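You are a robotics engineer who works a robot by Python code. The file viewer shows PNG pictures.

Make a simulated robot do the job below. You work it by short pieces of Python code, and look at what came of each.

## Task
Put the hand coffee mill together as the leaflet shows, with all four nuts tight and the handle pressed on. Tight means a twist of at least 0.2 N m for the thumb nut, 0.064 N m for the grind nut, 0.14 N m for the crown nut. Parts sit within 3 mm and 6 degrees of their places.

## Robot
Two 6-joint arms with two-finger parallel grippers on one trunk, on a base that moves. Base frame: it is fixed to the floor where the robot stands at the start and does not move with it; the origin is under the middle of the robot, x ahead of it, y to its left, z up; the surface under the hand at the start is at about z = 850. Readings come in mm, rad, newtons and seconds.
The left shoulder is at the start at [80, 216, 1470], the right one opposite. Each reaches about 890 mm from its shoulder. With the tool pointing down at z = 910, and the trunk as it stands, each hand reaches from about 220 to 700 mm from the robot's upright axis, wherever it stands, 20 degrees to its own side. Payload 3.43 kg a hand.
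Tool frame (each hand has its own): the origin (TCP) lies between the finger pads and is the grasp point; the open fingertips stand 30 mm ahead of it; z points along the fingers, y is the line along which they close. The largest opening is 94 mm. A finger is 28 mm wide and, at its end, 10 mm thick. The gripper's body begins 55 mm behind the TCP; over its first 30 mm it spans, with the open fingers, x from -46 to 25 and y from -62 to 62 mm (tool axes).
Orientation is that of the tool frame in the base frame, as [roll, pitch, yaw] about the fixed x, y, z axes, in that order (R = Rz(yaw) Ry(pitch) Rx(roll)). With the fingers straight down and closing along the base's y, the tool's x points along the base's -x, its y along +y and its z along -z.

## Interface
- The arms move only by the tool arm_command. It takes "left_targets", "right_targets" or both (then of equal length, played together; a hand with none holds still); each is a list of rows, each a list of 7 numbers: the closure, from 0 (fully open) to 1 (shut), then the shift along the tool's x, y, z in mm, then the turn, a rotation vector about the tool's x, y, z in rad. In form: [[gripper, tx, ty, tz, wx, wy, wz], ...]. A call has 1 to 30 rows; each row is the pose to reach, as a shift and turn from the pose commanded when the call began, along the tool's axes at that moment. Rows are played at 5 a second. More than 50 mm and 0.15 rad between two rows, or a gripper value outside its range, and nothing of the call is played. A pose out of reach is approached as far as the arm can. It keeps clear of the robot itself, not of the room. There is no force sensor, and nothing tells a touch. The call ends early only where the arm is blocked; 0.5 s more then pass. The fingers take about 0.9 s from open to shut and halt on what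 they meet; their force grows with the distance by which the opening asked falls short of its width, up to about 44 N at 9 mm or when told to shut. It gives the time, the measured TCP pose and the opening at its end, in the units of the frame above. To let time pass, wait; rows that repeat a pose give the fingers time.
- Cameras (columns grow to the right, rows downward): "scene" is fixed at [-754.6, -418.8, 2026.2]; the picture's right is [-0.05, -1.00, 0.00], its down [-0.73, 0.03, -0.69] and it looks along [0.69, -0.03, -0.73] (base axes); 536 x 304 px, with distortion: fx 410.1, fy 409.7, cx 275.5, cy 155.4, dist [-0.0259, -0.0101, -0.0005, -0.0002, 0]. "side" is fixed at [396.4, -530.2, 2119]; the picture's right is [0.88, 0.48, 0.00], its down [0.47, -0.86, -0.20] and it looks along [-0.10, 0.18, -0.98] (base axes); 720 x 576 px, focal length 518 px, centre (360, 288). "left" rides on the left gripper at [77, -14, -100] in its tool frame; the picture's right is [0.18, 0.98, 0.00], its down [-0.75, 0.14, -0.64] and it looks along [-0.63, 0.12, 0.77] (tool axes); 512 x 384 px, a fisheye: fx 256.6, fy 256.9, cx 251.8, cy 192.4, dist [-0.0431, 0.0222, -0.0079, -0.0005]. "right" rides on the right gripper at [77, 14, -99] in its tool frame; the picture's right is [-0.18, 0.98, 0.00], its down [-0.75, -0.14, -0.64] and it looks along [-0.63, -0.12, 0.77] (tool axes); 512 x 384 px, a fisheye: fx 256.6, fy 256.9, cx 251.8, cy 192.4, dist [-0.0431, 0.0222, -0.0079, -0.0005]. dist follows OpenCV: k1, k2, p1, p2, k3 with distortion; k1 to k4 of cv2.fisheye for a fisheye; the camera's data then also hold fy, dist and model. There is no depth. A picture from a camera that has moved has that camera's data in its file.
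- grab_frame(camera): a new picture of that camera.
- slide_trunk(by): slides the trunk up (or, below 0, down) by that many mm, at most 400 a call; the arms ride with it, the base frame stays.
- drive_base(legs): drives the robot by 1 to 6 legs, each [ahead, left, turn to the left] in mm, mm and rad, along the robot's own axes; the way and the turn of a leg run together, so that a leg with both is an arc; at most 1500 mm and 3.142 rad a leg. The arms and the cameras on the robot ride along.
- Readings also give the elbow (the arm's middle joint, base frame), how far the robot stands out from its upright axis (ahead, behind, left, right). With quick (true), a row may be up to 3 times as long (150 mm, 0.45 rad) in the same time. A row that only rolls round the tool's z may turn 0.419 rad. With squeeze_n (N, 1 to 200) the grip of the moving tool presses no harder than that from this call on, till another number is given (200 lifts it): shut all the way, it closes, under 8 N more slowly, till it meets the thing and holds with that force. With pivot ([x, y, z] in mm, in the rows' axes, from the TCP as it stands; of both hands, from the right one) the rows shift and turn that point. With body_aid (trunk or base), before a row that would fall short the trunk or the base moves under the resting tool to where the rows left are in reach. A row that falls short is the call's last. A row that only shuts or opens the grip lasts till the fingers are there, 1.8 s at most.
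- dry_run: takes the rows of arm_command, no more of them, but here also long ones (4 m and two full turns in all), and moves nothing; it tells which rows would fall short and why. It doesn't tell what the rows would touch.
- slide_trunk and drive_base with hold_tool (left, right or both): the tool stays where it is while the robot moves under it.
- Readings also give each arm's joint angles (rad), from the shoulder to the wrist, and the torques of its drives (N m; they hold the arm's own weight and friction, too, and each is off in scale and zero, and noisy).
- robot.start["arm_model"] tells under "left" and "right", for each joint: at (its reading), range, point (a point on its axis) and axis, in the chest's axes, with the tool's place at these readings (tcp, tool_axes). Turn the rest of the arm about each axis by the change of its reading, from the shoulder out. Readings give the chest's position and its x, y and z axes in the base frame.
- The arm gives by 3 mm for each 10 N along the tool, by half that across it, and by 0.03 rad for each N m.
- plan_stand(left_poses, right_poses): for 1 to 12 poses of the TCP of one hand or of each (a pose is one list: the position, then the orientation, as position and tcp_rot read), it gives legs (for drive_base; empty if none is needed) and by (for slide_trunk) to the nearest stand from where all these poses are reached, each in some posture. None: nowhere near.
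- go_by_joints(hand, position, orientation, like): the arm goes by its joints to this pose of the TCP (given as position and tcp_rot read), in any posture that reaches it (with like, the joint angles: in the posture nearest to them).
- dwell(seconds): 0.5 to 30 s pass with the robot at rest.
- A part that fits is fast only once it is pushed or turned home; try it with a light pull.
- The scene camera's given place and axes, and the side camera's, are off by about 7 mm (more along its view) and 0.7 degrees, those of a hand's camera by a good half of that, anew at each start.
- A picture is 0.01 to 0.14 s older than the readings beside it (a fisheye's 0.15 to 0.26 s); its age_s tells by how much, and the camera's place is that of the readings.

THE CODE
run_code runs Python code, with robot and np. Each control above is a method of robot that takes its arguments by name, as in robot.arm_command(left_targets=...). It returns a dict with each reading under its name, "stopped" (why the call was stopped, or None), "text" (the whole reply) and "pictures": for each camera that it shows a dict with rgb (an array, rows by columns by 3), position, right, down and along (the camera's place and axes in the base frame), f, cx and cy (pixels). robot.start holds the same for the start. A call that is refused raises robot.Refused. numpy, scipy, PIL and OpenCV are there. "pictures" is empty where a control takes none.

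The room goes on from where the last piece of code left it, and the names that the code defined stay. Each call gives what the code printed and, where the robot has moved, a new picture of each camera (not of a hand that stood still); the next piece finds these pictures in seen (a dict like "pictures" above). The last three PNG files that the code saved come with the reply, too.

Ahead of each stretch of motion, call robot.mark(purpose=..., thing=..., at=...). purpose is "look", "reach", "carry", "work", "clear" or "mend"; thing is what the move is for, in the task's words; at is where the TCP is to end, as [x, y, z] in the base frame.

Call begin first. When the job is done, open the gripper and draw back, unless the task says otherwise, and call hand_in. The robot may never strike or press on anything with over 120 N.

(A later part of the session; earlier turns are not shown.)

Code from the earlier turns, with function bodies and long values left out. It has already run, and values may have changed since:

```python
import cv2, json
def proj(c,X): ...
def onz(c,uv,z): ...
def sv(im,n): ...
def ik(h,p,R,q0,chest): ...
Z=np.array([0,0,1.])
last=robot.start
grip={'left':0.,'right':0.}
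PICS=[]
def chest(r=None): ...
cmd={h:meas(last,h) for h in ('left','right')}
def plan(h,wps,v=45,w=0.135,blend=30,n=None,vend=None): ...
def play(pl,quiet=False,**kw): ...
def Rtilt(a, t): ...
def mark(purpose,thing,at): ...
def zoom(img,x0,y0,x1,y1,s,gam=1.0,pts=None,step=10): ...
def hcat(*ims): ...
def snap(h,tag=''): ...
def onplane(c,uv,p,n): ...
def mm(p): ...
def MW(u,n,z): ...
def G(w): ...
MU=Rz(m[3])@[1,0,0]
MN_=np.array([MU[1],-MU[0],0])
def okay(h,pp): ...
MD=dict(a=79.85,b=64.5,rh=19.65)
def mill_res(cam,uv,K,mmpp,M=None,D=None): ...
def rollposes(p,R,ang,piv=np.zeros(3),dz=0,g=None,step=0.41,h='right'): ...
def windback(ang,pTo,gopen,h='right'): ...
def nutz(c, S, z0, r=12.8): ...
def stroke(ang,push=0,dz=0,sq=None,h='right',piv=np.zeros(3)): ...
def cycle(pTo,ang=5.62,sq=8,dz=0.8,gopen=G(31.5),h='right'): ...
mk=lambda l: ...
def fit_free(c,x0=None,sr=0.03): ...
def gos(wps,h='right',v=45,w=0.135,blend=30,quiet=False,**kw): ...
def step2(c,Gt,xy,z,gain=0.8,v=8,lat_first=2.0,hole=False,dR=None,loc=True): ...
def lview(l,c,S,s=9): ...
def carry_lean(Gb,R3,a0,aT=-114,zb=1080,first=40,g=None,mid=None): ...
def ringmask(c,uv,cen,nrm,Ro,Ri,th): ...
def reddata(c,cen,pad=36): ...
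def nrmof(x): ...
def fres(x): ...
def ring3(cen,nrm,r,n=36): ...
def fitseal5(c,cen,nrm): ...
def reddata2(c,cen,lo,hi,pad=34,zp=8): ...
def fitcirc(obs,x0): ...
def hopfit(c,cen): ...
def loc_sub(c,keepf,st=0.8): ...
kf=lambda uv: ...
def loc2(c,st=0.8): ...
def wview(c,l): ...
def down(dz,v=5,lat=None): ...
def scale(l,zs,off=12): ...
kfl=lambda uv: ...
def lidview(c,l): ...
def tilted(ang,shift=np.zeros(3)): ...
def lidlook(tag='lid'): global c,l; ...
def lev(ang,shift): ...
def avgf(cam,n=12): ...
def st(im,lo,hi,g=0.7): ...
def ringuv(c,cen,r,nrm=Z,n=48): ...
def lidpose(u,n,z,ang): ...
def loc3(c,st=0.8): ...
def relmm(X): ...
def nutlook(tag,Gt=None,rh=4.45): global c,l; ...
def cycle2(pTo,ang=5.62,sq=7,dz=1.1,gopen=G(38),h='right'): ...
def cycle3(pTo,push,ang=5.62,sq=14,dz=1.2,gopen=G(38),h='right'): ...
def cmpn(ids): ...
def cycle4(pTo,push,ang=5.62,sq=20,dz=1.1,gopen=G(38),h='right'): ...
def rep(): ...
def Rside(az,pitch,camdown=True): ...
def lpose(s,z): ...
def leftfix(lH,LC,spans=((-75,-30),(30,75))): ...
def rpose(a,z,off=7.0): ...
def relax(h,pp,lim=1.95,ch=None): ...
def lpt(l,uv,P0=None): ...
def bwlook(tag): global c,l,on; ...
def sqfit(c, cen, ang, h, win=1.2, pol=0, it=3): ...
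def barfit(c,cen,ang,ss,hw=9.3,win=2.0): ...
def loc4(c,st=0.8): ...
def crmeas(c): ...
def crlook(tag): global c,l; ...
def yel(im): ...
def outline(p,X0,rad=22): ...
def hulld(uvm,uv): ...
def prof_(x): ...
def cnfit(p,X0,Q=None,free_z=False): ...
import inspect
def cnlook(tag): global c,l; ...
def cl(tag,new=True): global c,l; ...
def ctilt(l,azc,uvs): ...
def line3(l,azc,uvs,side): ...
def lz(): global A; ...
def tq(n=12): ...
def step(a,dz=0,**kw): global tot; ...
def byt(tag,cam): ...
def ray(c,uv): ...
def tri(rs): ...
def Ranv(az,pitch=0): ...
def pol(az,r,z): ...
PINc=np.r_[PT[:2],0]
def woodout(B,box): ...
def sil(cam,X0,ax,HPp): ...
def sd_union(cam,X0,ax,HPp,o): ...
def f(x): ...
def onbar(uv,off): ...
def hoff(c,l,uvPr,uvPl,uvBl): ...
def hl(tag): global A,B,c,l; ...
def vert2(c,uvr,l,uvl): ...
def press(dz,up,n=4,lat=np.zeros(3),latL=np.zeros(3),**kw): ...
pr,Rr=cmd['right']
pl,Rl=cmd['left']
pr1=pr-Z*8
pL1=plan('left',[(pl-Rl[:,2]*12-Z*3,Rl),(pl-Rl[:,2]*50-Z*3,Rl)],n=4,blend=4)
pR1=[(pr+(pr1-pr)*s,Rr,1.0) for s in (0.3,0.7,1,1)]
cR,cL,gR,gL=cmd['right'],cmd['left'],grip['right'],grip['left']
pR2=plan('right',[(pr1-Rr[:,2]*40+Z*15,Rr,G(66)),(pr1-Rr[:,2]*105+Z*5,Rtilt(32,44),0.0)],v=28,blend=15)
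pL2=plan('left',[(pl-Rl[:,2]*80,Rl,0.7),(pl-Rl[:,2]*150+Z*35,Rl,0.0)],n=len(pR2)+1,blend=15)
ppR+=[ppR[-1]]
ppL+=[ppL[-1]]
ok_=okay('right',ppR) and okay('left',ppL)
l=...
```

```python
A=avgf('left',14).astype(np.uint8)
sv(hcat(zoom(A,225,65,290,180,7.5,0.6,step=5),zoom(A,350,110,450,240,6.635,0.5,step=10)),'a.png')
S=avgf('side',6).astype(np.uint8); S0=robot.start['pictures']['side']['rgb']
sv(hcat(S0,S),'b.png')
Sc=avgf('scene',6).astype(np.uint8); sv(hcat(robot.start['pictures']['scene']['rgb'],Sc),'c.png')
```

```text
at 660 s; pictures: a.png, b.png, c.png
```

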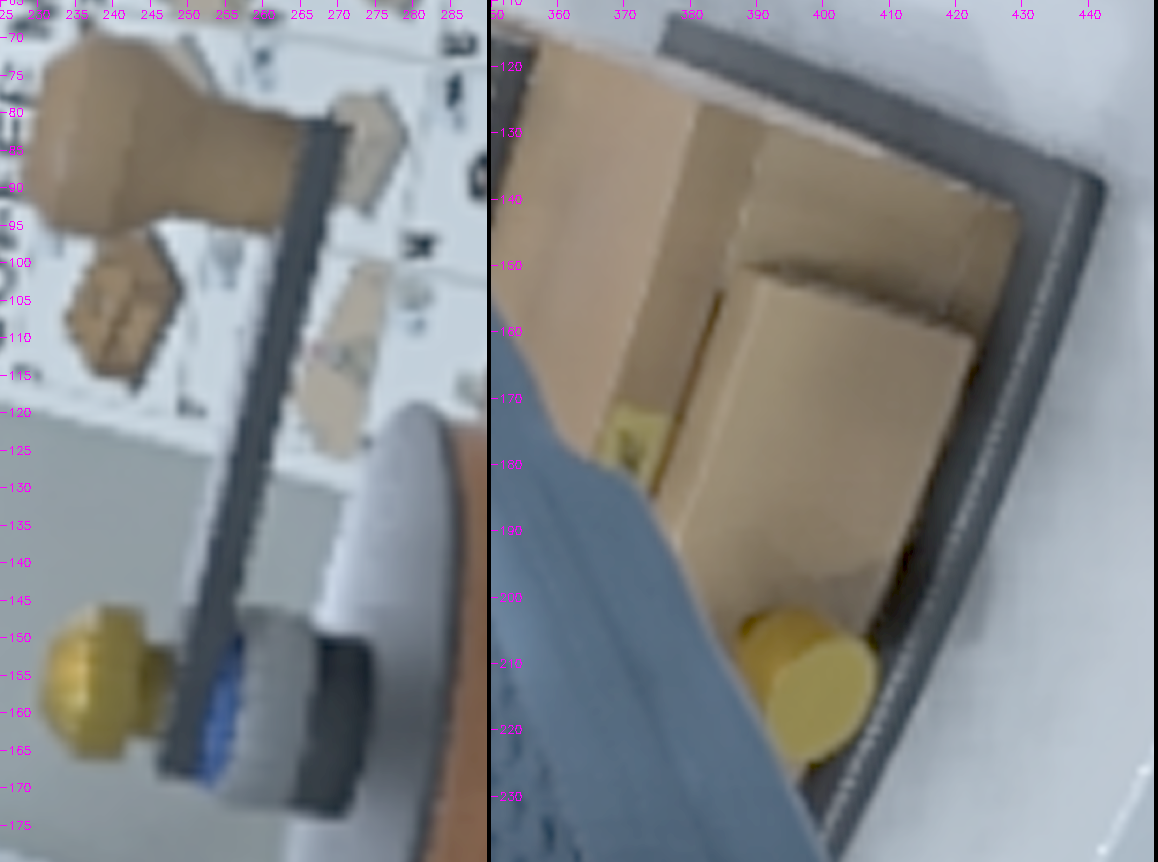

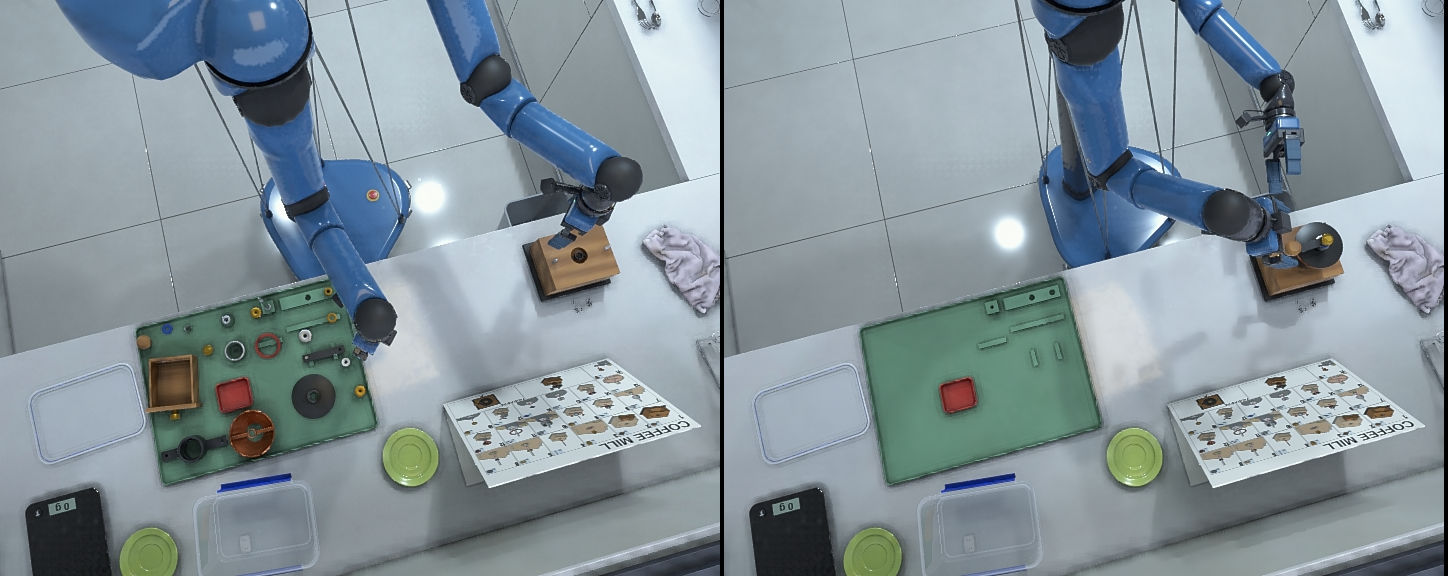

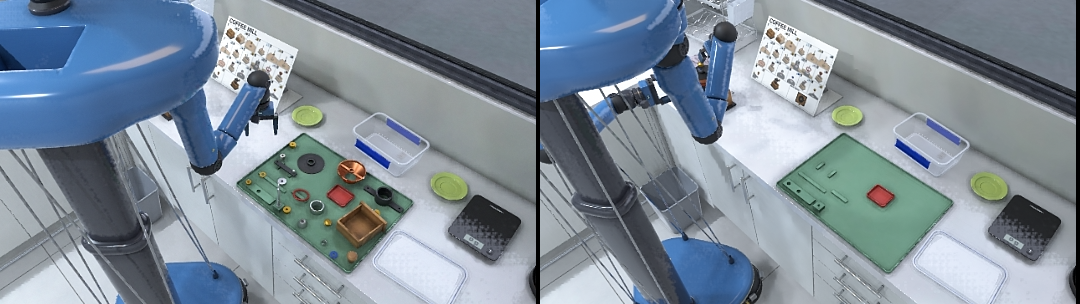

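```python
nrm=-MN_
pts=[('top',(265.6,82.5)),('top',(259.3,110)),('top',(254.3,133)),('top',(246,168)),('bot',(271.5,82.5)),('bot',(265,112)),('bot',(259.6,133)),('bot',(250.8,168.5))]
X=np.array([mm(onplane(l,np.array(uv,float),PINc+nrm*8,nrm)) for _,uv in pts]); print(X.round(1))
for s_ in (slice(0,4),slice(4,8)): print('tilt',np.degrees(np.arctan(np.polyfit(X[s_,0],X[s_,2],1)[0])).round(2))
# drawer front: top edge of its panel against the body's face
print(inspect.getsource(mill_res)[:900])
for nm,uv,z in [('body top corner',(381.3,125),935.2),('body top edge',(366,172),935.2)]:
    print(nm,mm(onz(l,np.array(uv,float),z)).round(1))
nF=mm(onz(l,np.array((381.3,125.)),935.2))[1]
Pb=onplane(l,np.array((386.5,149.7)),MW(0,nF,900),MN_); print('panel back top',mm(Pb).round(1))
print('panel front top',mm(onz(l,np.array((390.3,151.3)),Pb[2])).round(1), mm(onz(l,np.array((378.3,192)),Pb[2])).round(1), 'back edge',mm(onz(l,np.array((375,185)),Pb[2])).round(1))
dr=[p['id'] for p in PICS if 'drawer' in str(p.get('tag',''))]; print([(i,PICS[i]['tag'],PICS[i]['cam']) for i in dr])
```

```text
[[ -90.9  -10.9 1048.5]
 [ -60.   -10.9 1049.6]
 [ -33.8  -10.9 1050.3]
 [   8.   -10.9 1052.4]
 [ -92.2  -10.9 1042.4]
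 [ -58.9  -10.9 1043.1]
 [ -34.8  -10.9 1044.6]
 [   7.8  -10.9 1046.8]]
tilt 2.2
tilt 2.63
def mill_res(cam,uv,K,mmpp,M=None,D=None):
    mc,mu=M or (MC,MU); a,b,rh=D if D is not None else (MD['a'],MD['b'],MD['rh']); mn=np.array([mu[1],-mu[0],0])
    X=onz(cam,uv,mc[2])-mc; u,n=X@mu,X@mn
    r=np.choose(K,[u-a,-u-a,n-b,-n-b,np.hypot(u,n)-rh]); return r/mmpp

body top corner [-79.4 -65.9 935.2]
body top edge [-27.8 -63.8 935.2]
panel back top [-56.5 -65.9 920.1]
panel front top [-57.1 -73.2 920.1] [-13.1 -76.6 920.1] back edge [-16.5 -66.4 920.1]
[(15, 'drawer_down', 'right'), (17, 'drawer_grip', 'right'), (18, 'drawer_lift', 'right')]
at 660 s; pictures: none, as the robot has not moved
```

```python
print([(p['id'],p['tag'],p['cam']) for p in PICS[:40]])
ims=[cv2.resize(st(PICS[i]['rgb'],0,255,0.8).astype(np.uint8),(640,480),interpolation=cv2.INTER_CUBIC) for i in (15,18)]
sv(hcat(*ims),'a.png')
sv(zoom(S0,135,345,215,430,8,0.8),'b.png')
```

```text
[(0, 'start', 'right'), (1, 'start', 'left'), (2, 'start', 'side'), (3, 'start', 'scene'), (4, 'stand', 'right'), (5, 'stand', 'left'), (6, 'stand', 'side'), (7, 'stand', 'scene'), (8, 'leaf0', 'right'), (9, 'ob1', 'left'), (10, 'leaf1', 'right'), (11, 'leaf2', 'right'), (12, 'tray1', 'right'), (13, 'tray2', 'right'), (14, 'tray3', 'right'), (15, 'drawer_down', 'right'), (16, 'ob_low', 'left'), (17, 'drawer_grip', 'right'), (18, 'drawer_lift', 'right'), (19, '', 'side'), (20, '', 'scene'), (21, 'dr_pre', 'right'), (22, 'dr_pre', 'left'), (23, 'dr_in1', 'right'), (24, 'dr_in1', 'left'), (25, 'dr_in2', 'right'), (26, 'dr_rel', 'right'), (27, 'dr_rel', 'left'), (28, 'dr_push', 'right'), (29, 'dr_push', 'left'), (30, 'bush_hover', 'right'), (31, 'ob2', 'left'), (32, 'bush_down', 'right'), (33, 'bush_grip', 'right'), (34, 'bush_over',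 'right'), (35, 'bush_over', 'left'), (36, 'bush_near', 'right'), (37, 'bush_near', 'left'), (38, 'bush_in', 'right'), (39, 'bush_in', 'left')]
at 660 s; pictures: a.png, b.png
```

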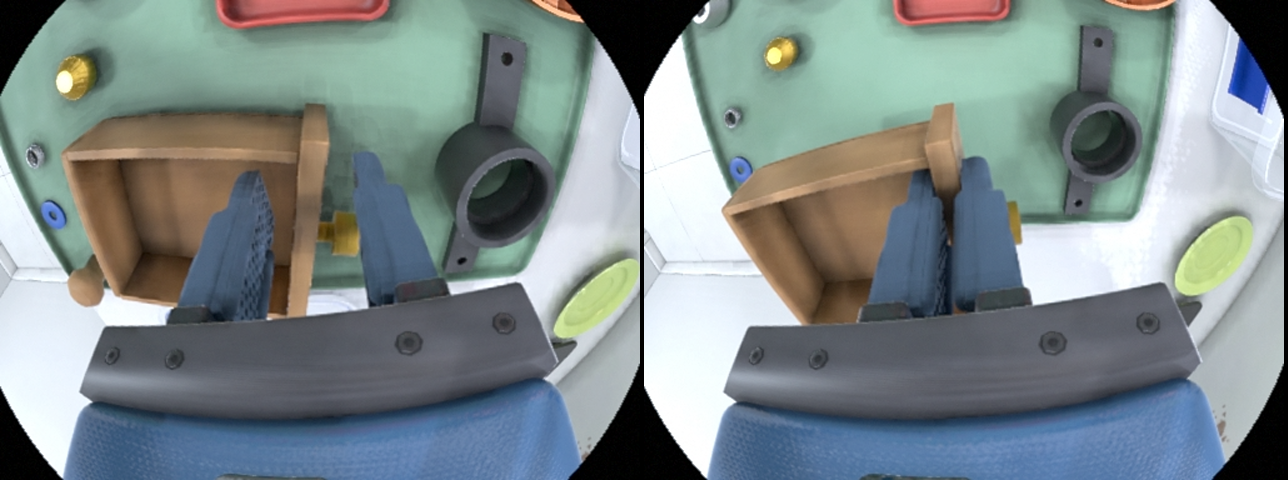

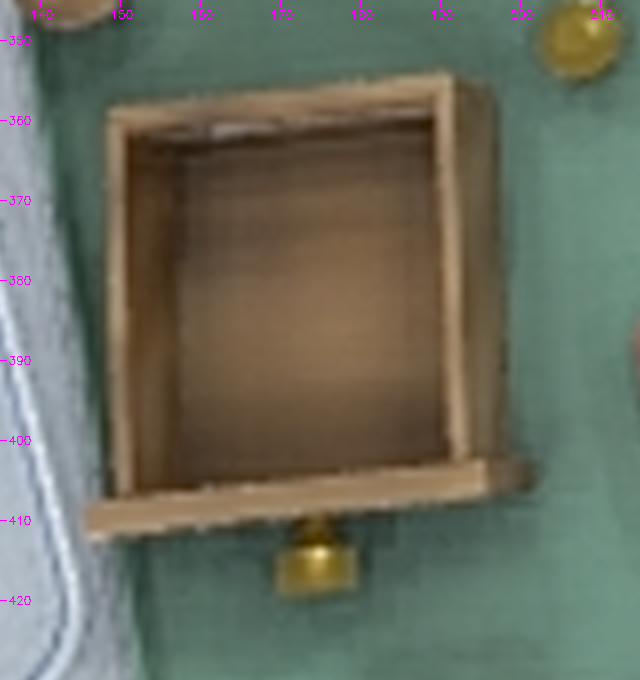

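```python
A=avgf('left',20)
A8=np.clip(255*(np.clip((A-20)/150,0,1))**0.8,0,255).astype(np.uint8)
sv(zoom(A8,360,115,435,200,12,1,step=5),'a.png')
i=29; p=PICS[i]; uv=proj(p,MW(-20,-70,905)); print(uv,mm(p['position']),MD)
p2=PICS[28]; uv2=proj(p2,MW(0,-70,915)); print(uv2,mm(p2['position']))
sv(hcat(zoom(p['rgb'],uv[0]-70,uv[1]-70,uv[0]+70,uv[1]+70,5,0.6),zoom(p2['rgb'],uv2[0]-140,uv2[1]-140,uv2[0]+140,uv2[1]+140,2.5,0.8)),'b.png')
```

```text
[219.23  94.41] [ 234.94 -240.82 1024.18] {'a': 79.85, 'b': 64.5, 'rh': 19.65}
[159.75 186.  ] [ -68.83 -130.58 1012.7 ]
at 660 s; pictures: a.png, b.png
```

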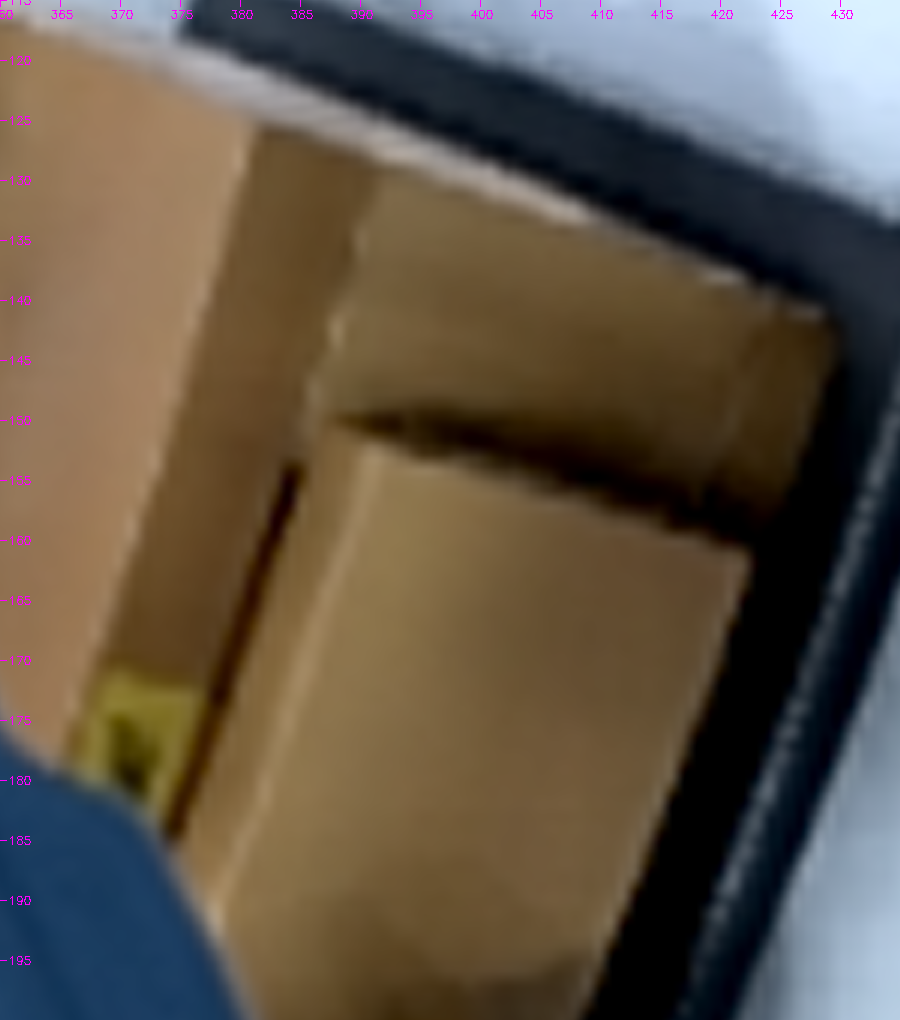

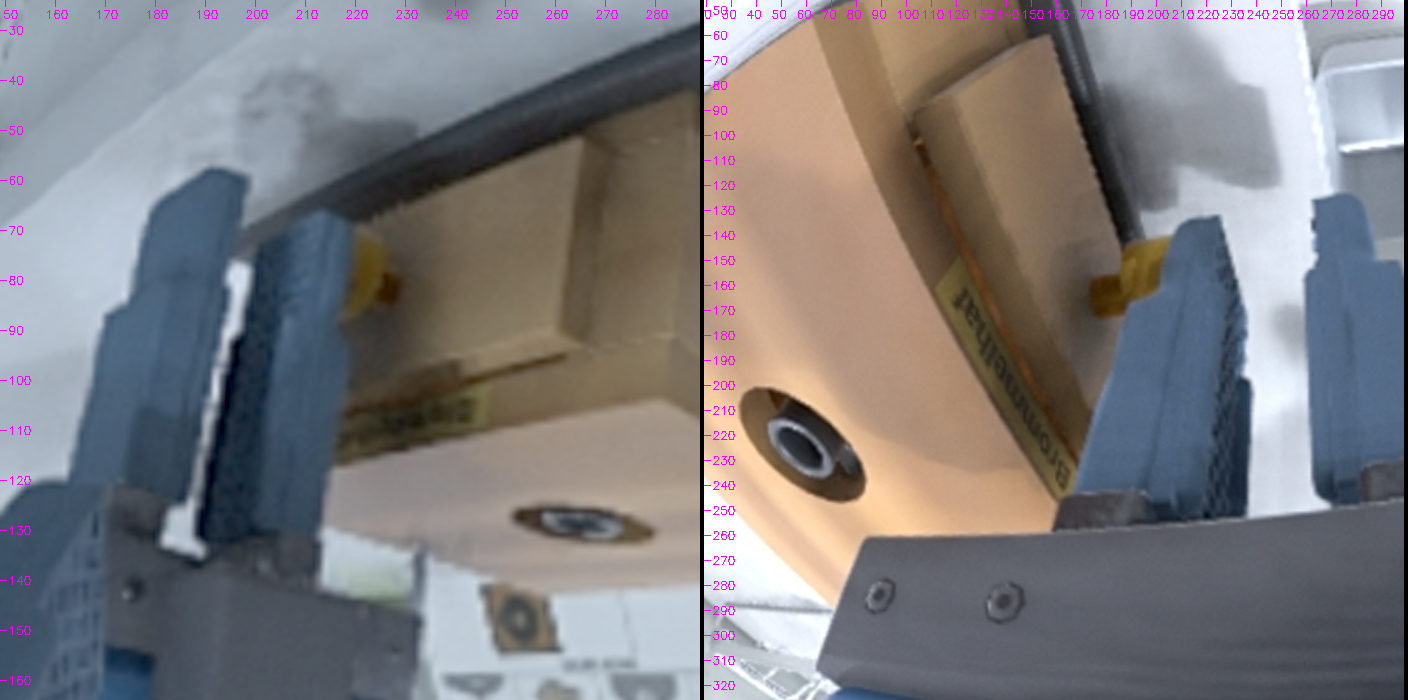

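Request:
hand_in()

```text
Handed in.
```

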